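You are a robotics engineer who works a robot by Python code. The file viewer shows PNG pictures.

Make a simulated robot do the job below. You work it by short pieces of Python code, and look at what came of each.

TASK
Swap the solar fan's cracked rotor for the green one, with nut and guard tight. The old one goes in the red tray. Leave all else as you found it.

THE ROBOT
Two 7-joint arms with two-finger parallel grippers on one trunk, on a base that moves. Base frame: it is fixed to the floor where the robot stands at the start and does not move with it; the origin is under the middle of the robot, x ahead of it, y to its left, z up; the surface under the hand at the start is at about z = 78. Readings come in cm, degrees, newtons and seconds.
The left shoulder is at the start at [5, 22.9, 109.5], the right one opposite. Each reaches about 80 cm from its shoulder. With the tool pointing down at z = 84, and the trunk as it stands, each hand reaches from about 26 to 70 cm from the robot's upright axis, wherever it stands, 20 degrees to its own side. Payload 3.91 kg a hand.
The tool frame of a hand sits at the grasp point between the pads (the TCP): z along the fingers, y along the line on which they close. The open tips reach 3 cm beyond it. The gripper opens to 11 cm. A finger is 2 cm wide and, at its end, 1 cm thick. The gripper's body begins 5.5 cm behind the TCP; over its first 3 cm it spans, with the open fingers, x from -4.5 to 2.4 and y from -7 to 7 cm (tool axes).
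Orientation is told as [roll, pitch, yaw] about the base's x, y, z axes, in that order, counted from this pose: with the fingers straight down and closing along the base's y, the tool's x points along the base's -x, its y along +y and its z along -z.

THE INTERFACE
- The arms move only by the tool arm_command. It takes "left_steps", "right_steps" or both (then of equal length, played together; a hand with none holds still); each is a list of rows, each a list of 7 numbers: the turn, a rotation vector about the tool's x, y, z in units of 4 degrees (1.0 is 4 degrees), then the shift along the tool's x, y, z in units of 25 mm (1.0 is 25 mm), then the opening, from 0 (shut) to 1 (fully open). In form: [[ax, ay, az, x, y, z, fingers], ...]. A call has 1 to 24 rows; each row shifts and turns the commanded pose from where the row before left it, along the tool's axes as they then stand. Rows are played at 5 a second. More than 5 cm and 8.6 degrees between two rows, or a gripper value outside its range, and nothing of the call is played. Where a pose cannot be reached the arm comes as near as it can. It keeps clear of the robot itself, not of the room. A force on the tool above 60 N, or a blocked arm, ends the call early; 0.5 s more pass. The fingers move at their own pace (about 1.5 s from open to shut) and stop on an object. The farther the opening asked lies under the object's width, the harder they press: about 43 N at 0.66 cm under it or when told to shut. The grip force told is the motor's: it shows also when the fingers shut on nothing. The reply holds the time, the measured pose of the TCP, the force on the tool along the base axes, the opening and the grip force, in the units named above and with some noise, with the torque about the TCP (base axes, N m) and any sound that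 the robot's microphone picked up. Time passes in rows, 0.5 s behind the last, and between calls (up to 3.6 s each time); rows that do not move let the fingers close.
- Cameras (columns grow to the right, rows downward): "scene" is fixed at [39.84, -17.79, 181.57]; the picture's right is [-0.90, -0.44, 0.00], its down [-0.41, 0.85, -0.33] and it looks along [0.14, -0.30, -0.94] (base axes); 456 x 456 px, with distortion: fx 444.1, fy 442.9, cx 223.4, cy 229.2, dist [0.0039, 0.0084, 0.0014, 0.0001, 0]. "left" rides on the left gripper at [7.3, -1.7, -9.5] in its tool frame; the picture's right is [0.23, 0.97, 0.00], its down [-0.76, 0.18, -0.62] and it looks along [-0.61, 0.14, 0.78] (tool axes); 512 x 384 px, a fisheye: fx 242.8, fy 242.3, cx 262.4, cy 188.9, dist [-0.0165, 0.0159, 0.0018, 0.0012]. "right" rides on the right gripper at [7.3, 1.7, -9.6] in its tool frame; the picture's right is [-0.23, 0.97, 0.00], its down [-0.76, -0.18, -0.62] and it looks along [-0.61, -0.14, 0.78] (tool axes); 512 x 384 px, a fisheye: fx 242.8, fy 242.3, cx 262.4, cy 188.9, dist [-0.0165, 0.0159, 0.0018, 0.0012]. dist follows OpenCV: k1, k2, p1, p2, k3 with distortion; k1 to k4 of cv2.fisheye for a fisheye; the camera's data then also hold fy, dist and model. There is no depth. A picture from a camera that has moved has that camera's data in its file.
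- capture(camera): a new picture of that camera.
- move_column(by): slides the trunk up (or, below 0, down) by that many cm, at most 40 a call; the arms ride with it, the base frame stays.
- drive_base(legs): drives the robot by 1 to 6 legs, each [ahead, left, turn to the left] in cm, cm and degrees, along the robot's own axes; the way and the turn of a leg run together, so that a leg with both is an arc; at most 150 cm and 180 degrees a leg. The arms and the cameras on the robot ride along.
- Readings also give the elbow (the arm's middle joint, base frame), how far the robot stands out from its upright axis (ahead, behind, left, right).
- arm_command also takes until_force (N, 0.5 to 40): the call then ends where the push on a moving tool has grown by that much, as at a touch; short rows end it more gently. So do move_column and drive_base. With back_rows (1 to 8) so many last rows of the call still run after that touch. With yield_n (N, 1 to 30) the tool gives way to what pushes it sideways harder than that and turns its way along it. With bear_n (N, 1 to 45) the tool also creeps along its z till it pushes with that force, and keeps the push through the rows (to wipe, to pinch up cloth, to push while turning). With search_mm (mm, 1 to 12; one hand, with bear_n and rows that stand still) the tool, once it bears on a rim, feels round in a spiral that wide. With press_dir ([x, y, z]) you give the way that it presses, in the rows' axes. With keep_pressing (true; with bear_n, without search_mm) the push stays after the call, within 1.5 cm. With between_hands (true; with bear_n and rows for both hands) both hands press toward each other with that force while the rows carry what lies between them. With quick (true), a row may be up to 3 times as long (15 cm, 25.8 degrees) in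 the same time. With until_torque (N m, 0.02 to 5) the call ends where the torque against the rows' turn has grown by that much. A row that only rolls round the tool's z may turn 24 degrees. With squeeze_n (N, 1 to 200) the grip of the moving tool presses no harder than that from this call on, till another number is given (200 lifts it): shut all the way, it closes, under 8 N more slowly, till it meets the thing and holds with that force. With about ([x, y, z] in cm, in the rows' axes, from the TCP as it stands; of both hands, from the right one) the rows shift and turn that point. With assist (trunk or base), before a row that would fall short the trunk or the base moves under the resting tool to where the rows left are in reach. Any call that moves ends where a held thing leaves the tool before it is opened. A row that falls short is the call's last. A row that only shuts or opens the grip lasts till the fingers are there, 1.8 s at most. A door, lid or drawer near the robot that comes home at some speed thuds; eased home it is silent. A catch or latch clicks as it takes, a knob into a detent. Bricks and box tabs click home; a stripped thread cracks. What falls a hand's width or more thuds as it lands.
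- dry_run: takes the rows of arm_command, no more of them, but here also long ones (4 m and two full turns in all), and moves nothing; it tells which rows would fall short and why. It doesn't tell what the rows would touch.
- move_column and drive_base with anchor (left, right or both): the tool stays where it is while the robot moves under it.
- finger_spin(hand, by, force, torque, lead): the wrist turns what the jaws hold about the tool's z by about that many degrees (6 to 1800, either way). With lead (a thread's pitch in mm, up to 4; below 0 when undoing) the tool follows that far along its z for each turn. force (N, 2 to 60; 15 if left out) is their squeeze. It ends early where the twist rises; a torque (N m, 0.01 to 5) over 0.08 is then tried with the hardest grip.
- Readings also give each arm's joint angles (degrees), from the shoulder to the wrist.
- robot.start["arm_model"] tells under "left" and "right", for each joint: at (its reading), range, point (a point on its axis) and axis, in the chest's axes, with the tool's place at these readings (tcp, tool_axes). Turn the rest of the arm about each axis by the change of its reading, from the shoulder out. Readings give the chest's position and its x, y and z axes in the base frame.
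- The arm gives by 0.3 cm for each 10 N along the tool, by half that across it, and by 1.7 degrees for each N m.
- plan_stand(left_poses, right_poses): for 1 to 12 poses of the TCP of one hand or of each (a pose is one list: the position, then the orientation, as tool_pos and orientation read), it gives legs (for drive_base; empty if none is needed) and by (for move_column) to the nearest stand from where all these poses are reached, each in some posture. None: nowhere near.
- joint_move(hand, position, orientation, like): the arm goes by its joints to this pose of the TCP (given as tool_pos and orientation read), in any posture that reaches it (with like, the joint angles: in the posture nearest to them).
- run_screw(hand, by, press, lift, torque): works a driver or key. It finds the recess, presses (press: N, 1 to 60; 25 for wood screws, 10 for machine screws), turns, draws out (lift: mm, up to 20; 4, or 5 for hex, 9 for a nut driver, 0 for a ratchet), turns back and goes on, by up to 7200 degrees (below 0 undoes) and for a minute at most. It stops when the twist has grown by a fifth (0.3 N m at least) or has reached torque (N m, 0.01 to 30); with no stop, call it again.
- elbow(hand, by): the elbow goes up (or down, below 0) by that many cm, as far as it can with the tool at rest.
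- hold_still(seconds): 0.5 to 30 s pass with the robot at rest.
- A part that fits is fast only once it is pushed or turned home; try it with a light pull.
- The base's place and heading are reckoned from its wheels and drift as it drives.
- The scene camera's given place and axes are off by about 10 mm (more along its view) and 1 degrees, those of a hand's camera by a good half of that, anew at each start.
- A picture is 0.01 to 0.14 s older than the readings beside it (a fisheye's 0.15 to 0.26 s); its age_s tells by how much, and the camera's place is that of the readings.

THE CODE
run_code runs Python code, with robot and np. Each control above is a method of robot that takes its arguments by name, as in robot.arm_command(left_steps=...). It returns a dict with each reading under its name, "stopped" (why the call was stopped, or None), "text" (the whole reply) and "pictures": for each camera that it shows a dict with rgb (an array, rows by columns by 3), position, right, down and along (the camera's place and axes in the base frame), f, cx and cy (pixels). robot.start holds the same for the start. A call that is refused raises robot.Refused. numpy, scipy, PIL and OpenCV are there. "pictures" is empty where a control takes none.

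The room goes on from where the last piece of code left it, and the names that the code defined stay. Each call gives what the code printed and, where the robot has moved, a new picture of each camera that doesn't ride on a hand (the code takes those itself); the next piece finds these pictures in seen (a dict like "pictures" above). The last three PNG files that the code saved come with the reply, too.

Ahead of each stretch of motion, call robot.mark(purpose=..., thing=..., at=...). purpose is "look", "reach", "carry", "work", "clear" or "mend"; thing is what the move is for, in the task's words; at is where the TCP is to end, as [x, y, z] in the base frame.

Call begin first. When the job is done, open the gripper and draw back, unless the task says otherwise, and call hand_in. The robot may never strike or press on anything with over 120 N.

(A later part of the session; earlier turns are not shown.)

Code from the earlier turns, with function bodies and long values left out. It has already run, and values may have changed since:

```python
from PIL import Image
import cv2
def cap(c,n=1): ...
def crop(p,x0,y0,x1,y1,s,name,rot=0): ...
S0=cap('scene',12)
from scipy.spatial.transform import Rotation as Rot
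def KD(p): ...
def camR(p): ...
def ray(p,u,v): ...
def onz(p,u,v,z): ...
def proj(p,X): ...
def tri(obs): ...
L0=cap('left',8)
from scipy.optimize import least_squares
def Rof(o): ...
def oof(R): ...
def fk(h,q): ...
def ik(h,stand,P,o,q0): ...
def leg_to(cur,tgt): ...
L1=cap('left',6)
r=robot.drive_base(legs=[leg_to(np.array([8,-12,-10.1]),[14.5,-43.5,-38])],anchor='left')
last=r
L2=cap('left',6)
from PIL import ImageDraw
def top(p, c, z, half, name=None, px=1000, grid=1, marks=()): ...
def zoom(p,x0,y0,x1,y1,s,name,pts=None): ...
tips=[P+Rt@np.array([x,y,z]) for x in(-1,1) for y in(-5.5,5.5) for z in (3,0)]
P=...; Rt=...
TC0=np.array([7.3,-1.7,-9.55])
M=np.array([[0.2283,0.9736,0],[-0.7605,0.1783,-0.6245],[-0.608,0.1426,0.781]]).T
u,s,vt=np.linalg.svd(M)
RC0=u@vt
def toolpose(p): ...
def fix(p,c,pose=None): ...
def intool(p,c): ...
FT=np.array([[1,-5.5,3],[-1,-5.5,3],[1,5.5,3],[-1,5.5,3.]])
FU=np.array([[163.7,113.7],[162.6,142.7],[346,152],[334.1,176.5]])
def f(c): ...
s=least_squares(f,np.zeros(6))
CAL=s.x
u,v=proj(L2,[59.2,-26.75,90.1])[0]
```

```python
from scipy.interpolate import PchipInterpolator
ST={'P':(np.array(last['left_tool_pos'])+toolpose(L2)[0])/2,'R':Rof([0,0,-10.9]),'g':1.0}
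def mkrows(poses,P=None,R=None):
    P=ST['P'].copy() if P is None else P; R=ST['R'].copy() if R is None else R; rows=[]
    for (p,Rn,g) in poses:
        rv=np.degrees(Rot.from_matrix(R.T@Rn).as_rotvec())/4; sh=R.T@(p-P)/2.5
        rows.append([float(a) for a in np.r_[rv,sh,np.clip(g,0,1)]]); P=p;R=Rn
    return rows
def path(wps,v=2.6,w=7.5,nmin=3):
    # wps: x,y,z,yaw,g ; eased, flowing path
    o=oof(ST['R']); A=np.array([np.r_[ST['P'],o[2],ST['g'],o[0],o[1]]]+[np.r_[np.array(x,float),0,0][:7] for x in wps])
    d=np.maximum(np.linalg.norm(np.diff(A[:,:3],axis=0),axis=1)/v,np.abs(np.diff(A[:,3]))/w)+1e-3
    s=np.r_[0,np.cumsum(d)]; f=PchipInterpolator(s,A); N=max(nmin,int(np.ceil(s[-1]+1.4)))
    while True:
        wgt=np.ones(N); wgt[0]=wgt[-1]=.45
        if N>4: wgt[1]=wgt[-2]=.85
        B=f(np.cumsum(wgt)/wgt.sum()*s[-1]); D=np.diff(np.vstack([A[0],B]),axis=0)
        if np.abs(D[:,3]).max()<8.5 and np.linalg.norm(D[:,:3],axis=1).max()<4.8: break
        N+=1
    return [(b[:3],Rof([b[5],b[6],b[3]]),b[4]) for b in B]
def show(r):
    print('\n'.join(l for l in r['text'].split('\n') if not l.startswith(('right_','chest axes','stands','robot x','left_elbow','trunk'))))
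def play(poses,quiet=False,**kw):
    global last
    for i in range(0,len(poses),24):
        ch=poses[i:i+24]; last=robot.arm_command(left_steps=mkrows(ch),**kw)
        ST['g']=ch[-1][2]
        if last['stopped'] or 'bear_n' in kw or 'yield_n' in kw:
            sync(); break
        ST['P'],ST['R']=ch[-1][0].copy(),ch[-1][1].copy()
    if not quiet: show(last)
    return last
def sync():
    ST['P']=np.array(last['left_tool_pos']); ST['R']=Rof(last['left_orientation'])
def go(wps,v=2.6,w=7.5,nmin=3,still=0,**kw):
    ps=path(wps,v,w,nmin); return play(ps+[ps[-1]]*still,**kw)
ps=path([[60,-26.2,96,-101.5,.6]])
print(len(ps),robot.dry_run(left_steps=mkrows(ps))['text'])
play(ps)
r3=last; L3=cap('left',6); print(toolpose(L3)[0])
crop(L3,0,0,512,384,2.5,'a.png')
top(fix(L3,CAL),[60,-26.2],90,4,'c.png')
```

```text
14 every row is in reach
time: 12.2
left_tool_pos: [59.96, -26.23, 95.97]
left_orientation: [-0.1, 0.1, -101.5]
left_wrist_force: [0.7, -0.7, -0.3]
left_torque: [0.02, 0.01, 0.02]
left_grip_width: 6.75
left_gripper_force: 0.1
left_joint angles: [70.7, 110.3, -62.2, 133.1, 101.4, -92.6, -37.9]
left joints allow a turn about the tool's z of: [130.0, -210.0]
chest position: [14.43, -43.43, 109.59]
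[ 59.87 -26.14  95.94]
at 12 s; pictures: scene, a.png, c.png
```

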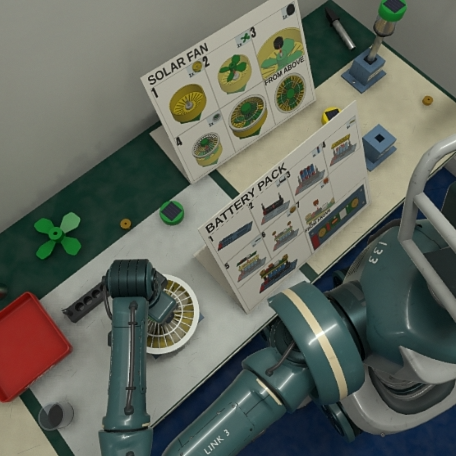

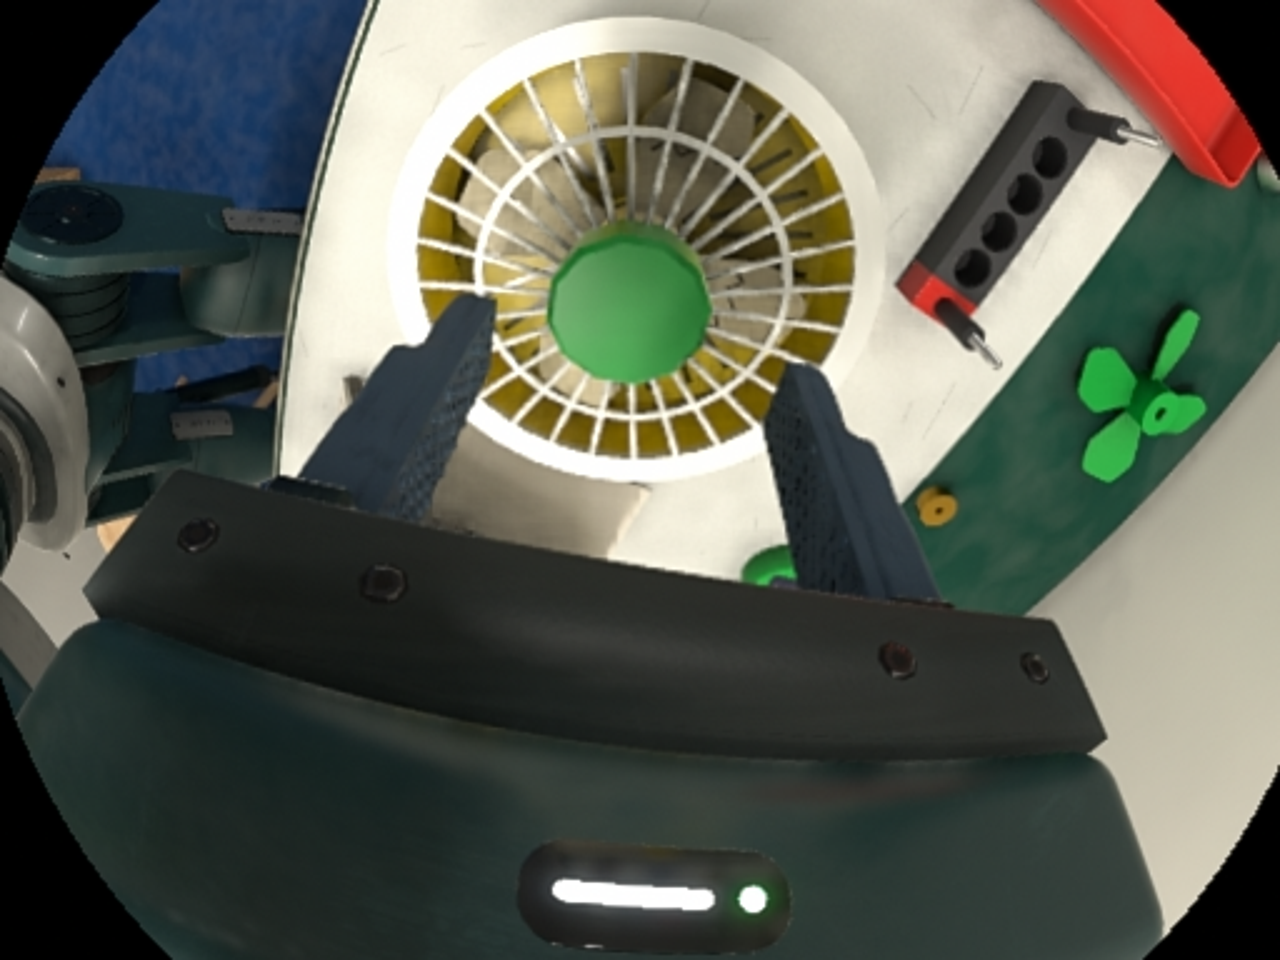

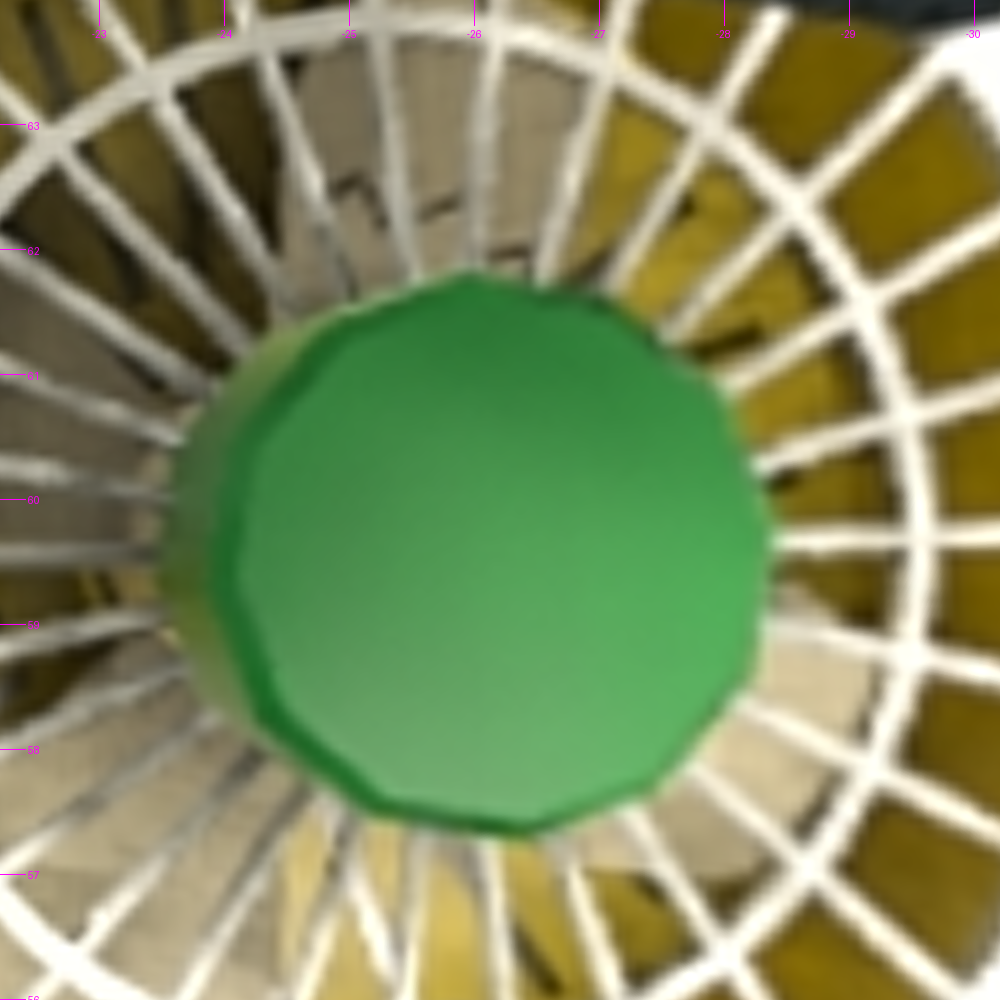

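```python
from scipy.ndimage import map_coordinates, gaussian_filter1d
def rays(p,uv):
    K,D=KD(p); pt=np.array(uv,float).reshape(-1,1,2)
    nn=(cv2.fisheye.undistortPoints(pt,K,D) if p['model']=='fisheye' else cv2.undistortPoints(pt,K,D))[:,0]
    return np.c_[nn,np.ones(len(nn))]@camR(p).T
def onzs(p,uv,z):
    d=rays(p,uv); o=np.array(p['position']); return o+d*((z-o[2])/d[:,2])[:,None]
def edges(p,ch,c,z,r,dr,mode,angs=None,tol=.06):
    # mode +1: brighter outward, -1 darker outward, 0 ridge
    angs=np.radians(np.arange(0,360,3) if angs is None else angs); rs=np.linspace(r-dr,r+dr,121); out=[]
    for a in angs:
        uv=proj(p,np.c_[c[0]+rs*np.cos(a),c[1]+rs*np.sin(a),np.full(len(rs),z)])
        pl=np.linalg.norm(uv[-1]-uv[0])/120
        pr=map_coordinates(ch,[uv[:,1],uv[:,0]],order=1)
        g=mode*gaussian_filter1d(pr,.7/pl,order=1,mode='nearest') if mode else -gaussian_filter1d(pr,1.3/pl,order=2,mode='nearest')
        i=np.argmax(g)
        if 3<i<117: out.append(uv[i])
    uv=np.array(out); X=onzs(p,uv,z)[:,:2]; best=None; rng=np.random.default_rng(0)
    for _ in range(400):
        Q=X[rng.choice(len(X),3,replace=False)]
        try: s=np.linalg.solve(np.c_[2*Q,np.ones(3)],(Q**2).sum(1))
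        except Exception: continue
        rr=np.sqrt(s[2]+s[0]**2+s[1]**2); m=np.abs(np.linalg.norm(X-s[:2],axis=1)-rr)<tol
        if best is None or m.sum()>best.sum(): best=m
    for _ in range(3):
        Q=X[best]; s=np.linalg.lstsq(np.c_[2*Q,np.ones(len(Q))],(Q**2).sum(1),rcond=None)[0]; rr=np.sqrt(s[2]+s[0]**2+s[1]**2)
        best=np.abs(np.linalg.norm(X-s[:2],axis=1)-rr)<tol
    return uv[best],np.array([s[0],s[1],rr])
E={}
for nm,p in (('L2',L2),('L3',L3)):
    q=fix(p,CAL); b=p['rgb'][...,2].astype(float)
    E[nm,'rim'],c=edges(q,b,[59.7,-26.2],87,7.2,.8,1); print(nm,'rim',c,len(E[nm,'rim']))
    E[nm,'ring'],c=edges(q,b,[59.7,-26.2],88,4.7,.7,0); print(nm,'ring',c,len(E[nm,'ring']))
zoom(L2,140,30,320,235,6,'a.png',np.vstack([E['L2','rim'],E['L2','ring']]))
zoom(L3,150,0,360,200,6,'b.png',np.vstack([E['L3','rim'],E['L3','ring']]))
zoom(L3,350,20,512,220,6,'c.png')
```

```text
L2 rim [ 60.06 -26.19   7.2 ] 116
L2 ring [ 59.94 -26.19   4.8 ] 120
L3 rim [ 59.58 -26.24   7.2 ] 102
L3 ring [ 59.56 -26.12   4.77] 112
at 12 s; pictures: a.png, b.png, c.png
```

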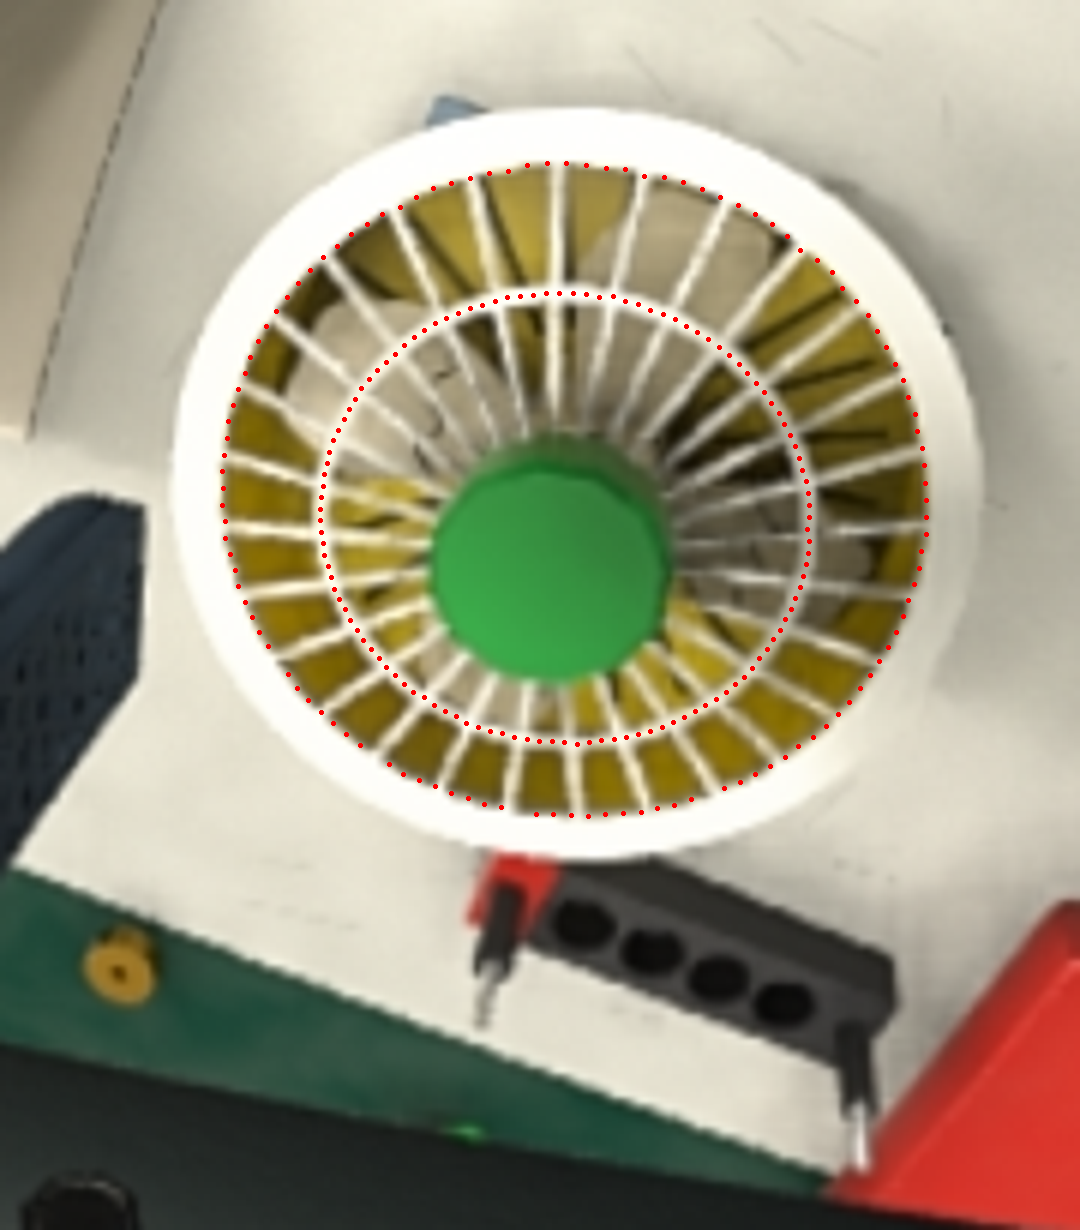

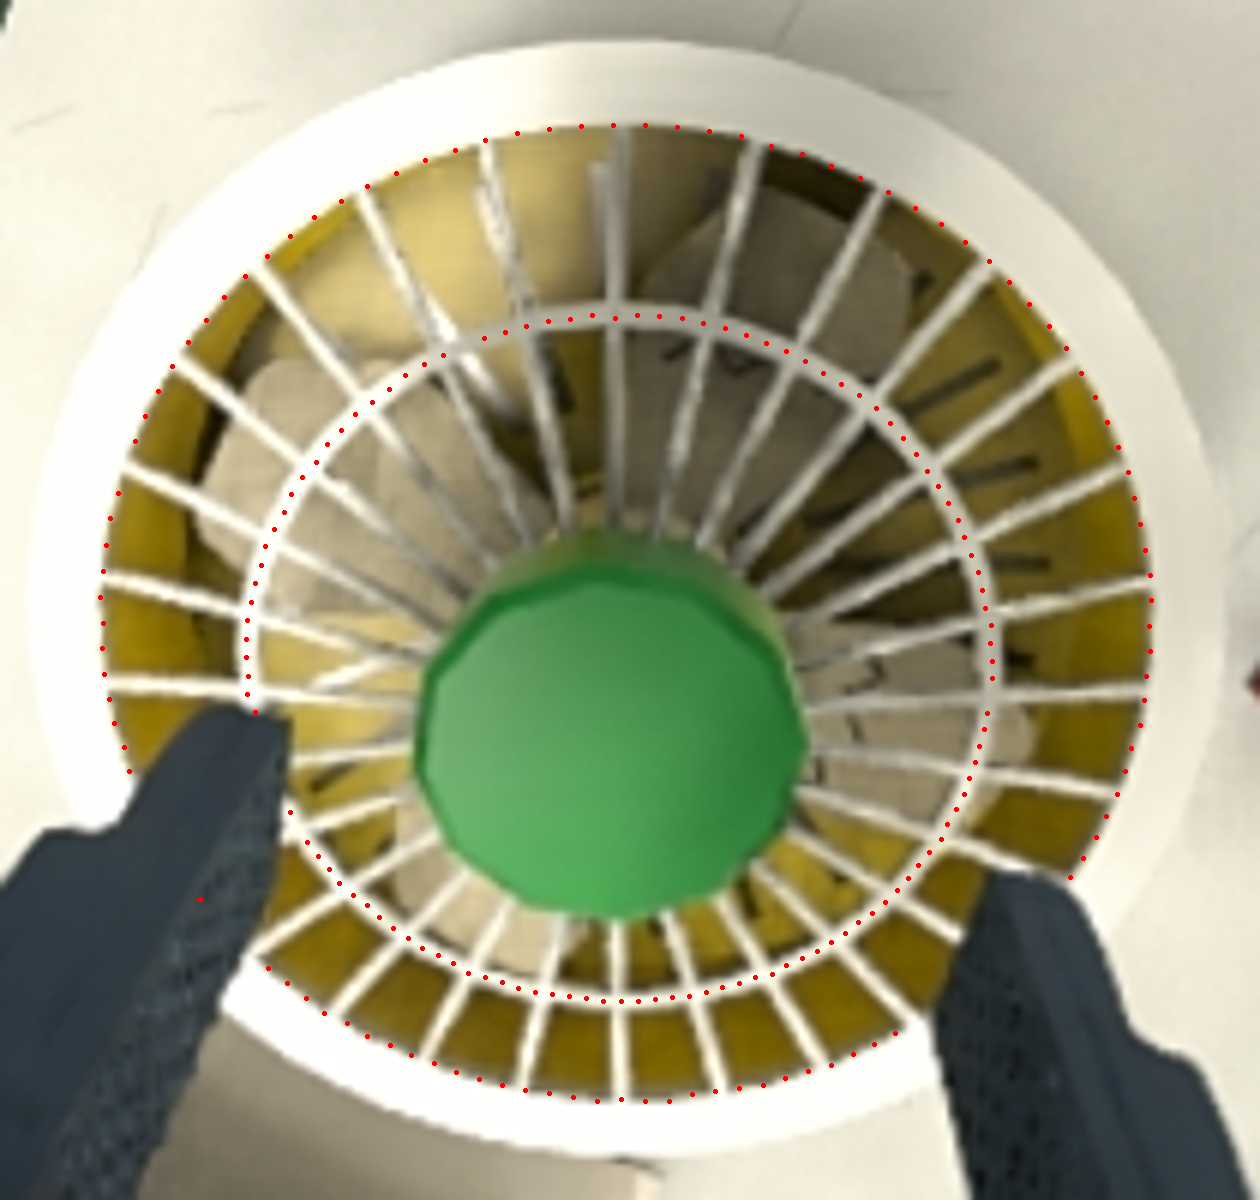

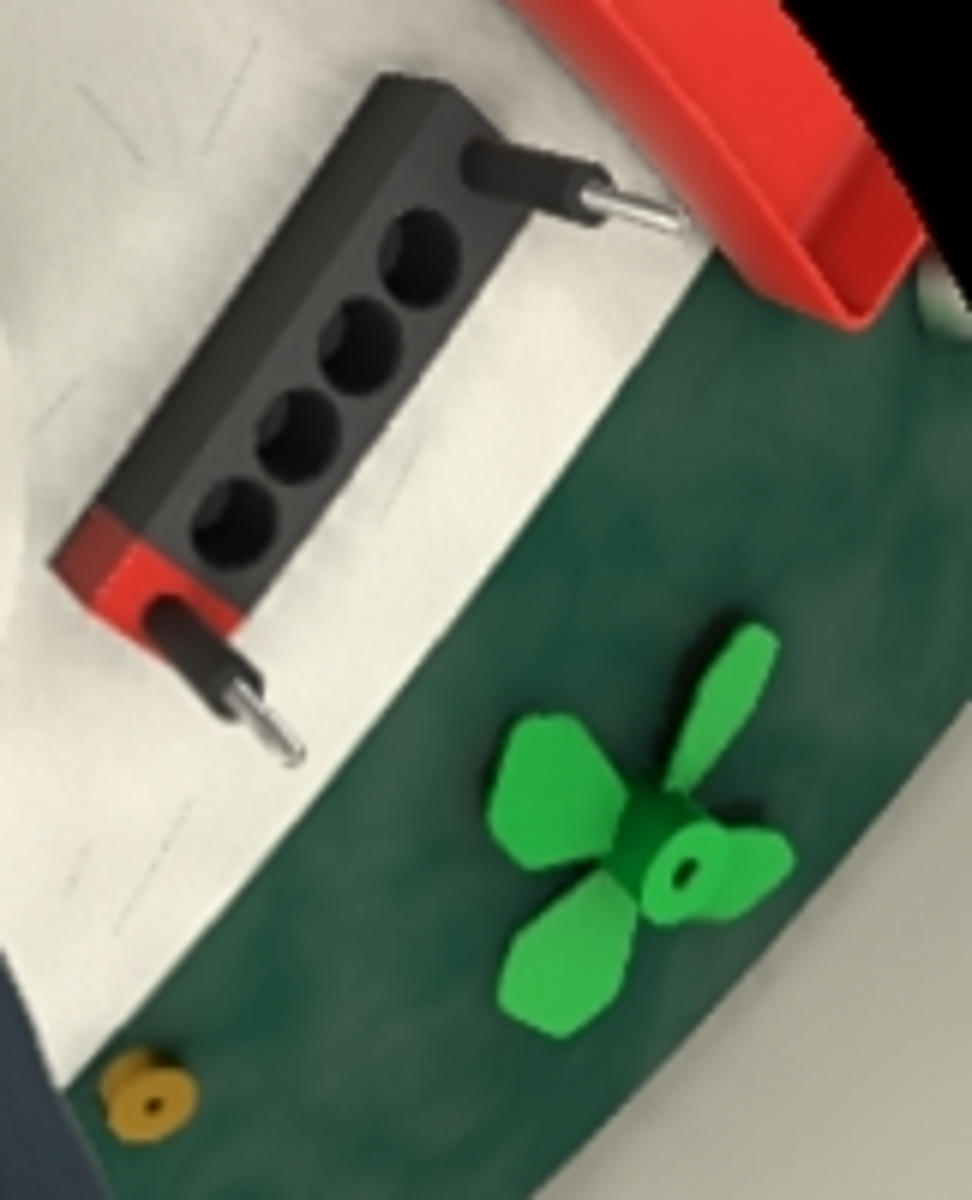

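```python
def px(x0,y0,s,a,b): return np.array([x0+a/s-.5,y0+b/s-.5])
def pose_of(p,r):
    P,Rt=toolpose(p); return (P+np.array(r['left_tool_pos']))/2, Rot.from_matrix([Rt,Rof(r['left_orientation'])]).mean().as_matrix()
r2={'left_tool_pos':[55.63,-23.43,105.08],'left_orientation':[0,0,-10.9]}
r1={'left_tool_pos':[55.46,-23.05,105.02],'left_orientation':[0,0,-10.1]}
tight=np.array([.07,.07,.07,.08,.08,.08]); loose=np.array([1,1,.1,.1,.1,1])
V={'L0':(L0,pose_of(L0,robot.start),loose),'L2':(L2,pose_of(L2,r2),tight),'L3':(L3,pose_of(L3,r3),tight),'S0':(S0,None,np.array([1.5,1.5,1.5,1,1,1.5]))}
PT={'brass':{'L2':px(140,30,6,119,973),'L3':px(350,20,6,154,1105),'S0':px(20,190,9,951,302)},
    'rotor':{'L3':px(350,20,6,686,874),'S0':px(20,190,9,318,391)}}
for i,(a,b,c) in enumerate(zip([(583,923),(651,953),(718,979),(784,1004)],[(234,523),(298,436),(360,346),(420,258)],[(760,877),(685,934),(611,993),(536,1051)])):
    PT['h%d'%i]={'L2':px(140,30,6,*a),'L3':px(350,20,6,*b),'S0':px(20,190,9,*c)}
PT['post1']={'L2':px(140,30,6,482,1026),'L3':px(350,20,6,299,762)}
PT['post2']={'L2':px(140,30,6,863,1168),'L3':px(350,20,6,688,222)}
PT['scr']={'L2':px(140,30,6,1005,510),'L3':px(150,0,6,803,2)} if 0 else PT.pop('post2')
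PT['knob']={'L2':proj(L2,[59.2,-26.75,90.1])[0],'L3':proj(fix(L3,CAL),[59.57,-26.22,90])[0],'S0':px(105,260,10,521,500)}
for nm,q,c0 in (('S0',S0,[58.9,-24.9]),('L0',fix(L0,CAL),[59.8,-25.6])):
    b=q['rgb'][...,2].astype(float)
    E[nm,'rim'],c=edges(q,b,c0,87,7.2,.8,1); print(nm,'rim',c,len(E[nm,'rim']))
    E[nm,'ring'],c=edges(q,b,c0,88,4.7,.7,0); print(nm,'ring',c,len(E[nm,'ring']))
CI={'rim':[87,7.2],'ring':[88,4.8]}
def bundle(c0):
    vs=list(V); ps=list(PT); cs=list(CI)
    def cams(x):
        out={}
        for i,k in enumerate(vs):
            p,pose,sg=V[k]; d=x[8+6*i:14+6*i]; dR=Rot.from_rotvec(np.radians(d[3:])).as_matrix()
            if pose is None:
                q=dict(p); q['position']=p['position']+d[:3]; q['right'],q['down'],q['along']=(dR@camR(p)).T
            else: q=fix(p,x[:6],(pose[0]+d[:3],dR@pose[1]))
            out[k]=q
        return out
    x=np.r_[c0,59.7,-26.2,np.zeros(6*len(vs))]; C=cams(x); o1=len(x)
    x=np.r_[x,np.ravel([CI[k] for k in cs])]; o2=len(x)
    x=np.r_[x,np.ravel([tri([(C[k],*uv) for k,uv in PT[p].items()])[0] for p in ps])]
    def f(x):
        C=cams(x); res=[(proj(intool(L2,x[:6]),FT)-FU).ravel()/1.0,x[:3]/.5,x[3:6]/.6]
        for i,k in enumerate(vs): res.append(x[8+6*i:14+6*i]/V[k][2])
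        for (k,cn),uv in E.items():
            z,rr=x[o1+2*cs.index(cn):][:2]; X=onzs(C[k],uv,z); dist=np.linalg.norm(X-C[k]['position'],axis=1)
            res.append((np.linalg.norm(X[:,:2]-x[6:8],axis=1)-rr)/dist*C[k]['f']/(1.0 if cn=='ring' else 2.5))
        for j,p in enumerate(ps):
            for k,uv in PT[p].items(): res.append((proj(C[k],x[o2+3*j:o2+3*j+3])[0]-uv)/.35)
        return np.concatenate(res)
    s=least_squares(f,x,loss='soft_l1'); x=s.x; sd=np.sqrt(np.diag(np.linalg.inv(s.jac.T@s.jac)))
    print('cal',x[:6],sd[:6],'axis',x[6:8],sd[6:8],'cost',s.cost,'fing',s.fun[:8])
    for i,k in enumerate(vs): print(k,x[8+6*i:14+6*i])
    for i,k in enumerate(cs): print(k,x[o1+2*i:o1+2*i+2],sd[o1+2*i])
    for j,p in enumerate(ps): print(p,x[o2+3*j:o2+3*j+3],sd[o2+3*j:o2+3*j+3])
    return x[:6],x[6:8],cams(x)
CAL1=CAL.copy(); CAL,AX,CM=bundle(CAL)
```

```text
S0 rim [ 58.39 -24.67   7.28] 120
S0 ring [ 58.33 -24.66   4.89] 86
L0 rim [ 59.83 -25.54   7.17] 67
L0 ring [ 59.64 -25.37   4.78] 71
cal [-0.68  0.71  0.07  0.33  0.11 -0.15] [0.07 0.07 0.08 0.14 0.16 0.34] axis [ 59.67 -26.21] [0.09 0.09] cost 12.33902781418821 fing [-0.11 -0.36  0.07  0.6  -0.43 -0.54 -0.71  0.62]
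L0 [ 0.07 -0.47  0.02 -0.02 -0.01 -0.05]
L2 [-0.07  0.04 -0.03  0.02  0.01 -0.01]
L3 [ 0.06 -0.04  0.02 -0.    0.    0.01]
S0 [ 0.92 -0.16 -1.55 -0.59 -0.52 -1.57]
rim [87.08  7.18] 0.22535869582180243
ring [87.83  4.83] 0.21513171469418038
brass [ 78.79 -42.8   78.99] [0.3  0.31 0.4 ]
rotor [ 92.22 -33.33  80.52] [0.47 0.29 0.42]
h0 [ 75.22 -26.75  80.06] [0.28 0.16 0.44]
h1 [ 76.16 -24.71  80.17] [0.31 0.15 0.47]
h2 [ 77.13 -22.65  80.1 ] [0.34 0.15 0.49]
h3 [ 78.11 -20.59  80.04] [0.36 0.15 0.5 ]
post1 [ 74.05 -28.86  86.26] [0.27 0.18 0.35]
scr [ 79.53 -18.31  85.6 ] [0.8  0.17 0.81]
knob [ 59.7  -26.21  90.18] [0.09 0.09 0.21]
at 12 s; pictures: none, as the robot has not moved
```

```python
AX=np.array([59.69,-26.21])
robot.mark(purpose='reach',thing='guard',at=[59.7,-26.2,91.75])
r=go([[*AX,91.75,-100,.52]],v=1.0,until_force=5)
if not r['stopped']:
    play([(ST['P'],ST['R'],0)]*4,squeeze_n=40)
r4=last; L4=cap('left',4); crop(L4,0,0,512,384,2.5,'a.png')
```

```text
time: 14.4
left_tool_pos: [59.6, -26.38, 91.78]
left_orientation: [0.0, 0.1, -99.9]
left_wrist_force: [0.2, 0.2, 0.2]
left_torque: [0.01, 0.01, 0.02]
left_grip_width: 5.85
left_gripper_force: 0.1
left_joint angles: [69.1, 110.7, -70.7, 135.0, 94.9, -84.8, -35.8]
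left joints allow a turn about the tool's z of: [130.0, -200.0]
chest position: [14.42, -43.4, 109.45]
time: 15.8
left_tool_pos: [59.52, -26.17, 92.02]
left_orientation: [0.1, 0.1, -99.7]
left_wrist_force: [-0.1, 0.4, 5.6]
left_mean force: [0.14, 0.32, 4.11]
left_torque: [-0.02, 0.08, -0.01]
left_grip_width: 4.34
left_gripper_force: 42.7
left_joint angles: [69.2, 110.8, -70.4, 135.1, 95.1, -85.0, -35.8]
left joints allow a turn about the tool's z of: [130.0, -200.0]
chest position: [14.39, -43.41, 109.45]
at 16 s; pictures: scene, a.png
```

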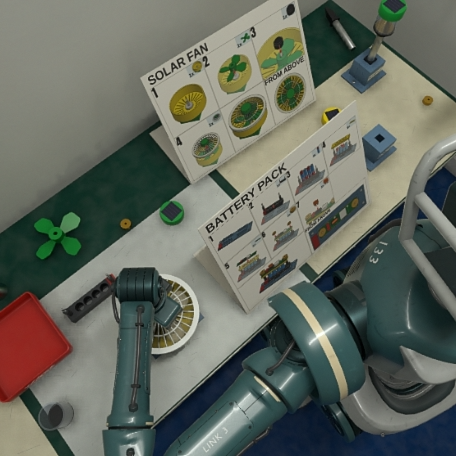

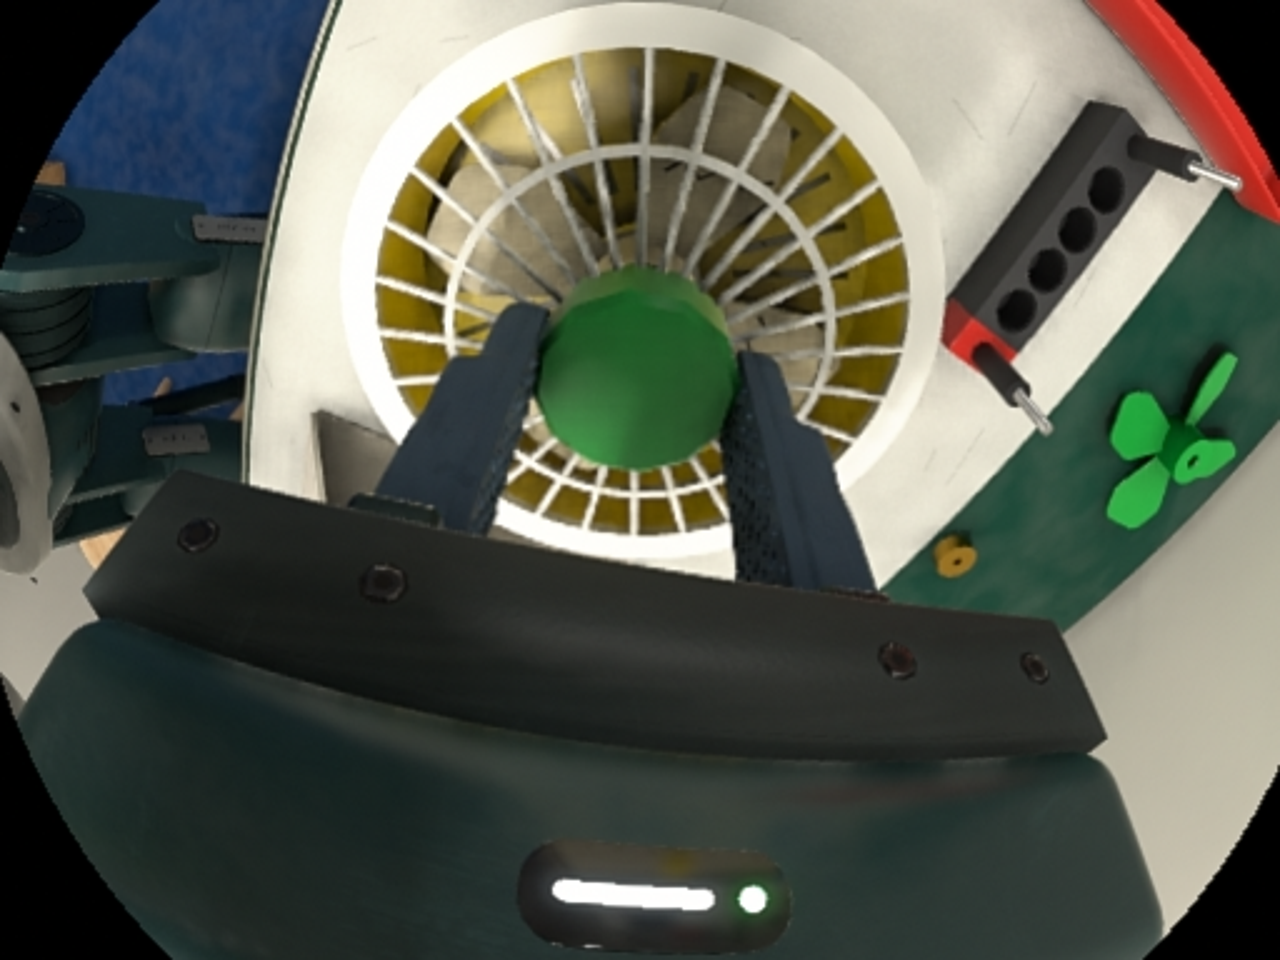

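```python
robot.mark(purpose='work',thing='guard',at=[59.7,-26.2,92.4])
r=go([[*AX,92.4,-100,0]],v=.15,still=3)
r5=last; L5=cap('left',4); crop(L5,0,0,512,384,2.5,'a.png')
```

```text
time: 17.7
left_tool_pos: [59.57, -26.14, 92.18]
left_orientation: [0.0, 0.1, -100.0]
left_wrist_force: [-1.0, -0.1, -7.3]
left_mean force: [0.09, -0.33, -7.11]
left_torque: [-0.02, -0.01, 0.01]
left_grip_width: 4.34
left_gripper_force: 43.2
left_joint angles: [69.3, 110.8, -69.9, 135.1, 95.5, -85.5, -35.8]
left joints allow a turn about the tool's z of: [130.0, -210.0]
chest position: [14.47, -43.38, 109.45]
at 18 s; pictures: scene, a.png
```

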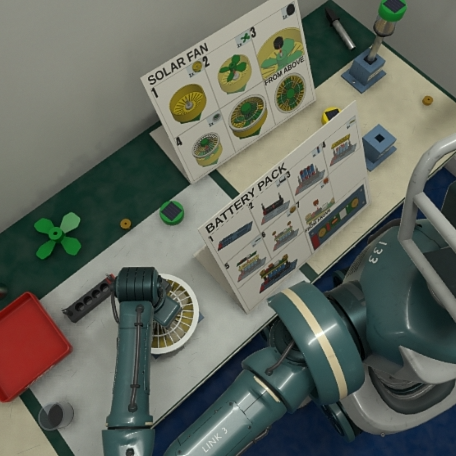

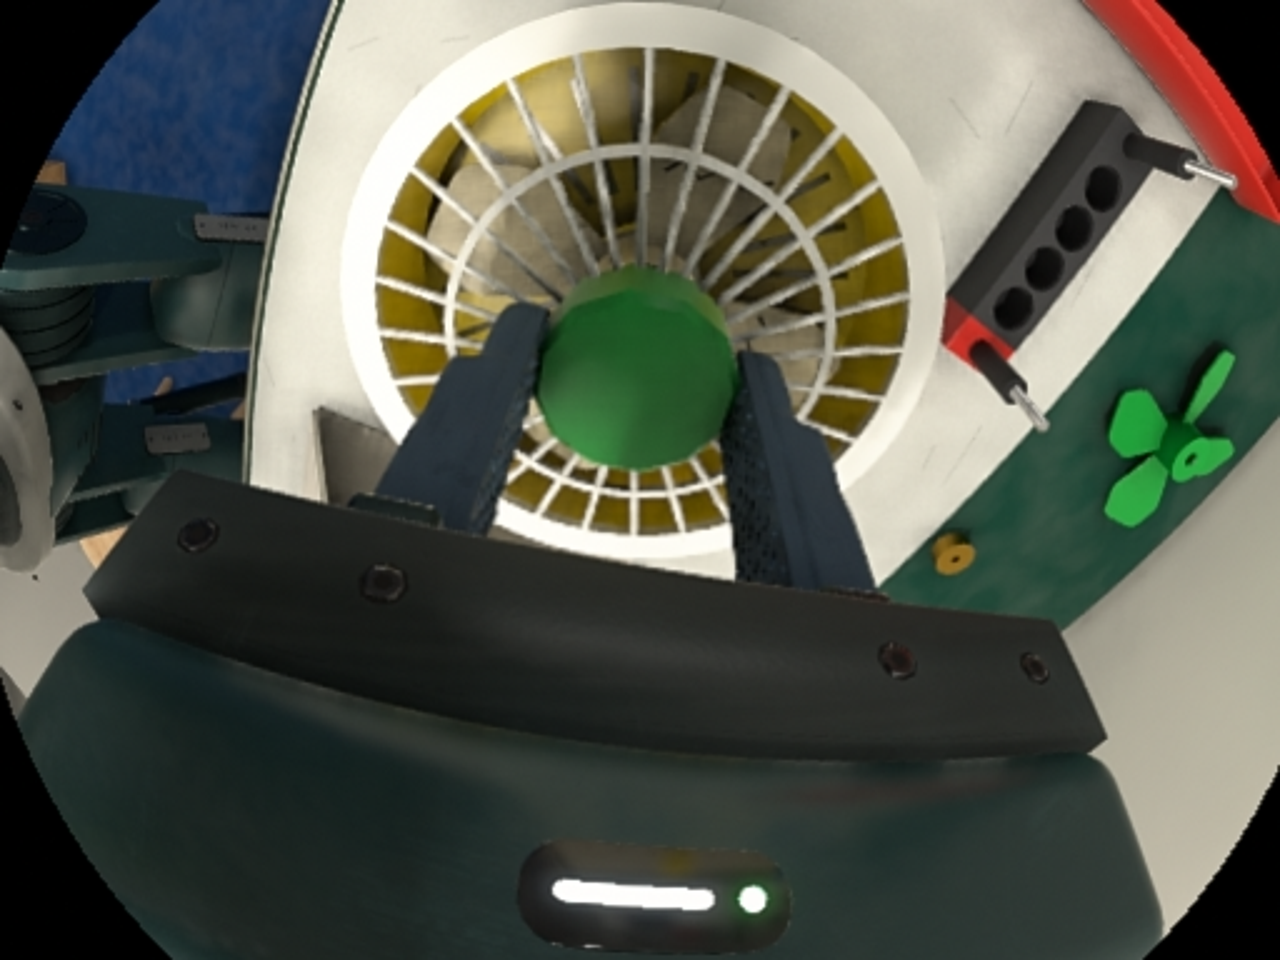

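```python
def anag(a,b,box,s,name):
    g=lambda p:cv2.cvtColor(p['rgb'],cv2.COLOR_RGB2GRAY)
    crop(np.dstack([g(a),g(b),g(b)]),*box,s,name)
anag(L4,L5,(120,0,420,240),5,'a.png')
print(toolpose(L4)[0],toolpose(L5)[0])
def fkz(r): return fk('left',r['left_joint angles'])[0]
print(fkz(r4),fkz(r5))
S5=cap('scene',6); anag(S0,S5,(105,260,215,370),8,'b.png')
```

```text
[ 59.59 -26.15  91.88] [ 59.6  -26.29  92.15]
[ 24.45  41.6  -17.58] [ 24.44  41.58 -17.33]
at 18 s; pictures: a.png, b.png
```

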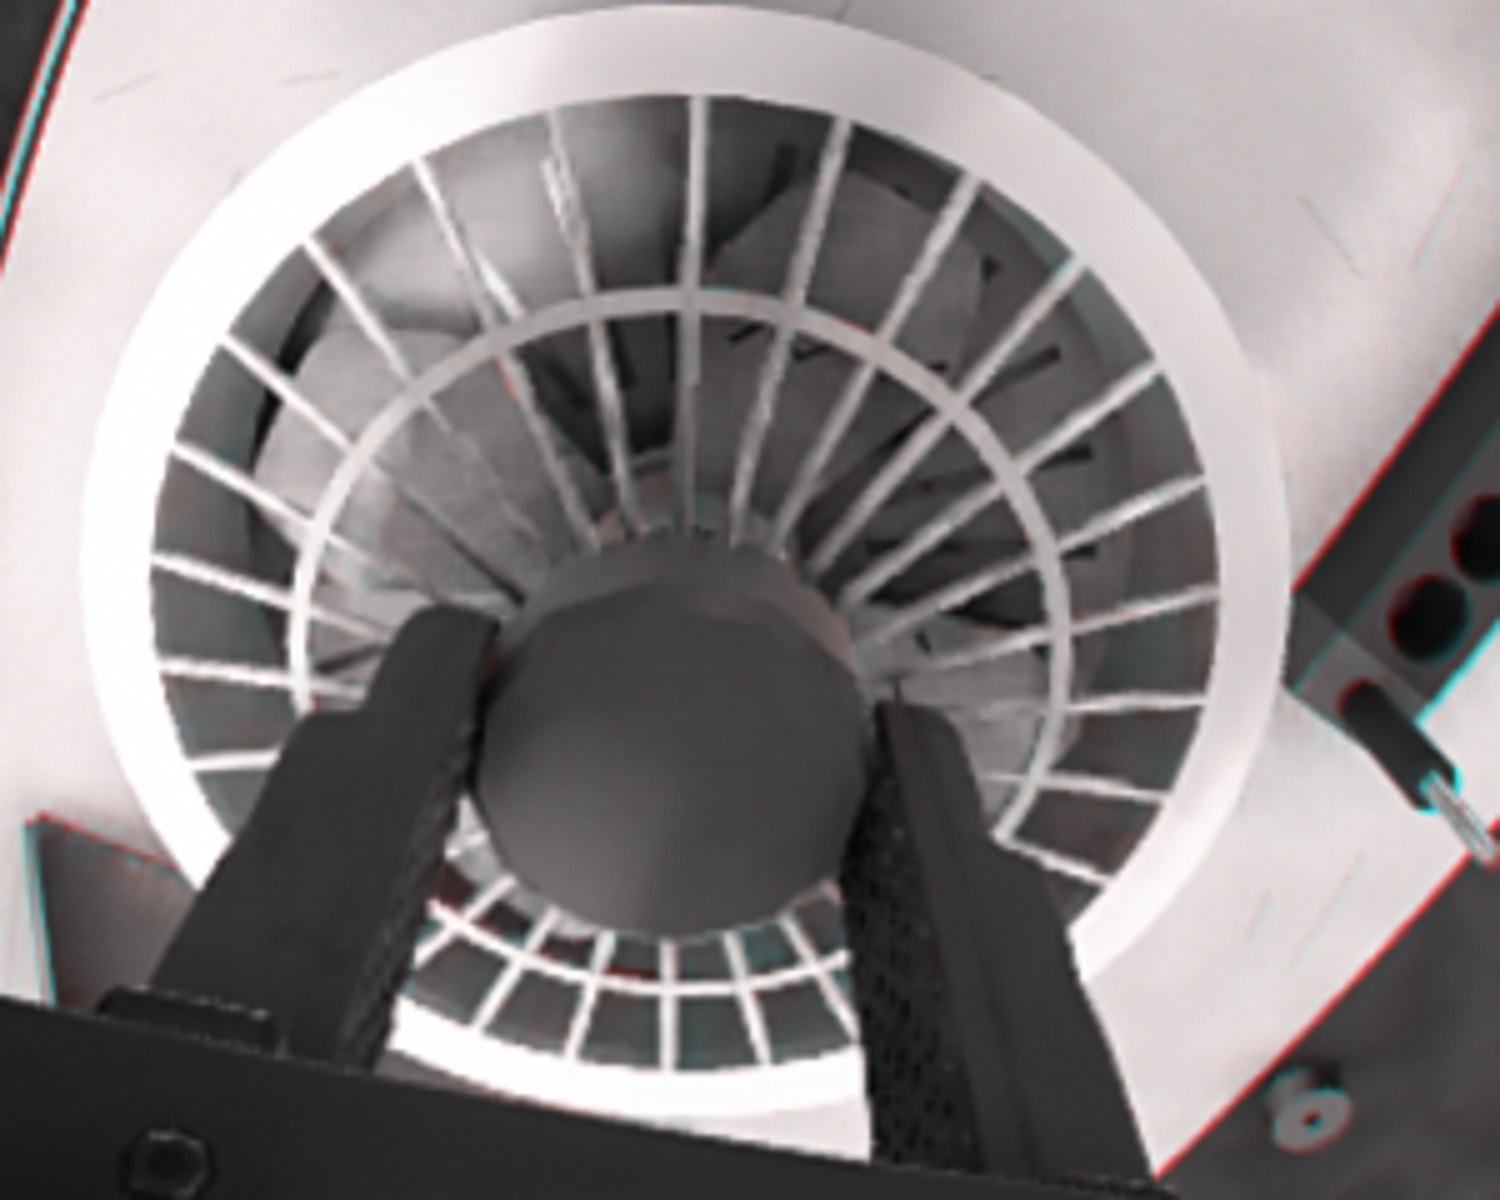

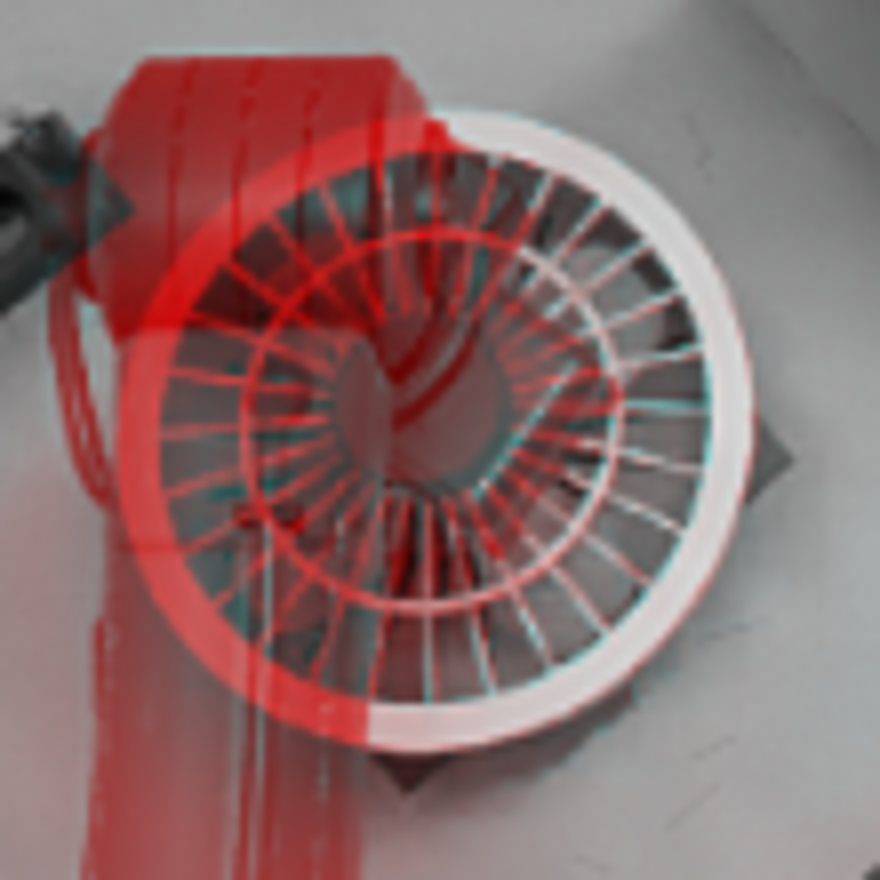

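```python
HD=-38.72; CH=np.array([14.43,-43.41,109.5])
def tcp(r=None):
    r=last if r is None else r
    p,R,_=fk('left',r['left_joint angles']); Rz=Rot.from_euler('z',HD,degrees=True).as_matrix(); return Rz@p+CH,oof(Rz@R)
print(tcp(r3),tcp(r4),tcp(r5))
robot.mark(purpose='work',thing='guard',at=[59.7,-26.2,92.0])
ps=[(np.r_[AX,z],Rof([0,0,-100]),0) for z in (92.15,91.95)]+[(np.r_[AX,91.95],Rof([0,0,-100+a]),0) for a in np.arange(2,21,2)]
r=play(ps,until_torque=0.8); print(tcp())
r6=last; L6=cap('left',4); crop(L6,0,0,512,384,2.5,'a.png')
```

```text
(array([ 59.92, -26.18,  96.06]), array([  -0.11,    0.1 , -101.28])) (array([ 59.53, -26.25,  91.92]), array([ -0.01,   0.11, -99.85])) (array([ 59.51, -26.25,  92.17]), array([ -0.05,   0.15, -99.88]))
time: 20.8
left_tool_pos: [59.51, -26.33, 92.04]
left_orientation: [0.0, 0.2, -80.5]
left_wrist_force: [0.2, 0.3, 2.4]
left_torque: [0.0, 0.03, -0.26]
left_grip_width: 4.34
left_gripper_force: 42.9
left_joint angles: [67.8, 111.0, -69.2, 135.0, 95.4, -84.6, -16.5]
left joints allow a turn about the tool's z of: [150.0, -190.0]
chest position: [14.41, -43.4, 109.45]
(array([ 59.57, -26.2 ,  91.99]), array([  0.03,   0.15, -80.4 ]))
at 21 s; pictures: scene, a.png
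```

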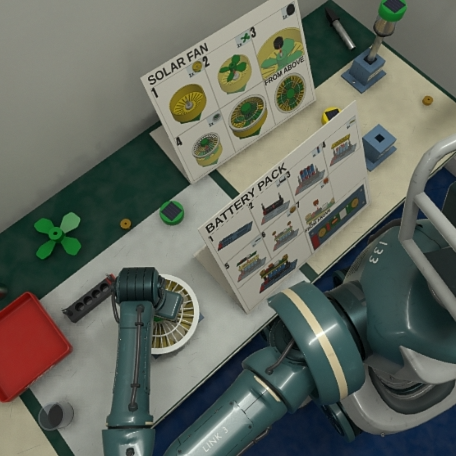

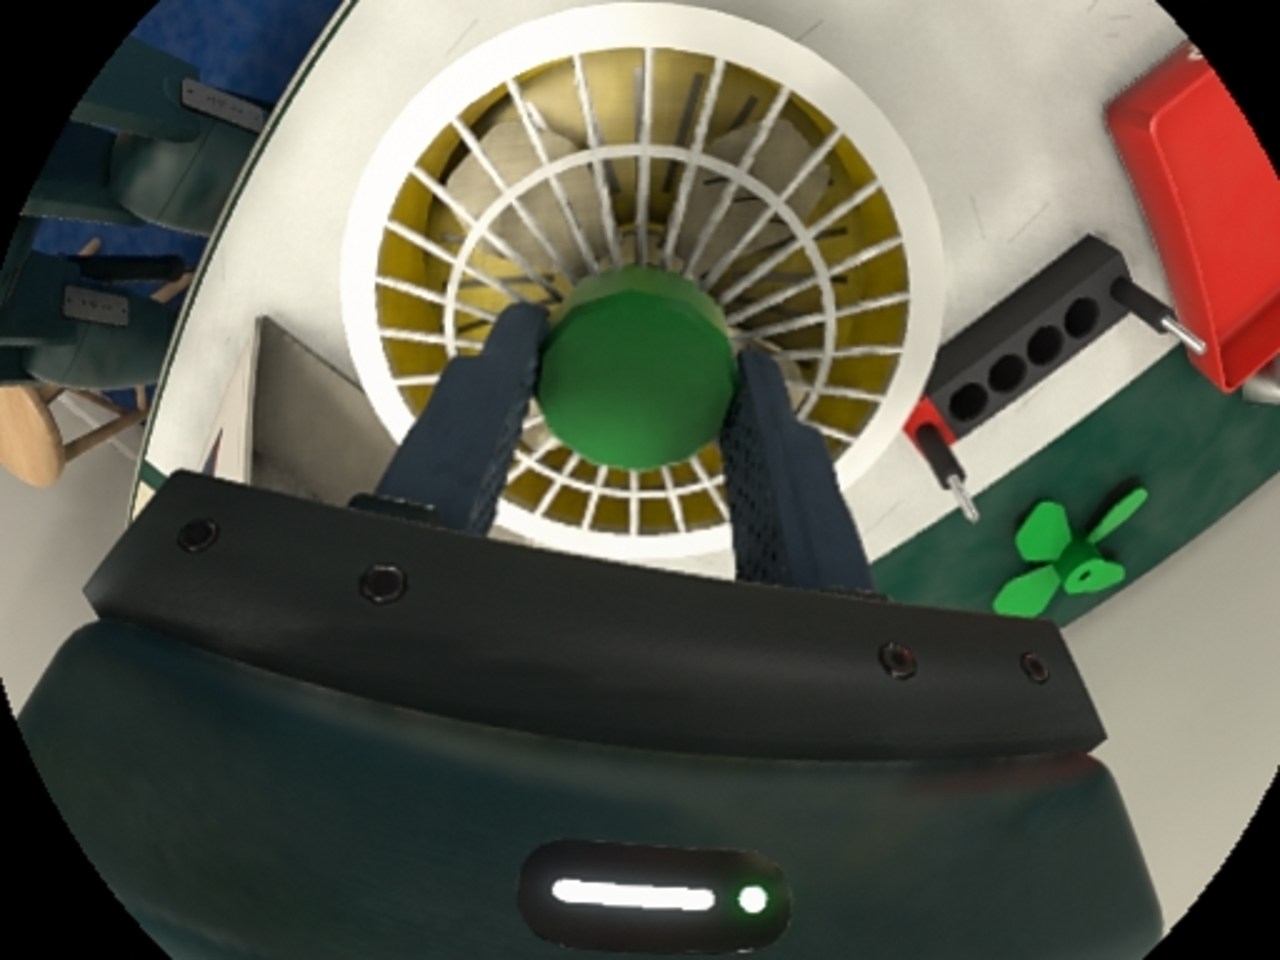

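```python
r=go([[*AX,92.12,-10,0]],w=5,until_torque=0.4); print(tcp())
r7=last; L7=cap('left',4); crop(L7,0,0,512,384,2.5,'a.png')
```

```text
time: 24.4
left_tool_pos: [59.58, -26.13, 92.26]
left_orientation: [0.2, 0.1, -9.8]
left_wrist_force: [2.4, 2.5, 0.7]
left_torque: [-0.02, 0.0, -0.05]
left_grip_width: 4.34
left_gripper_force: 43.0
left_joint angles: [66.6, 111.2, -67.9, 134.8, 96.0, -84.5, 54.0]
left joints allow a turn about the tool's z of: [220.0, -120.0]
chest position: [14.47, -43.42, 109.49]
(array([ 59.6 , -26.16,  92.17]), array([ 0.16,  0.16, -9.64]))
at 24 s; pictures: scene, a.png
```

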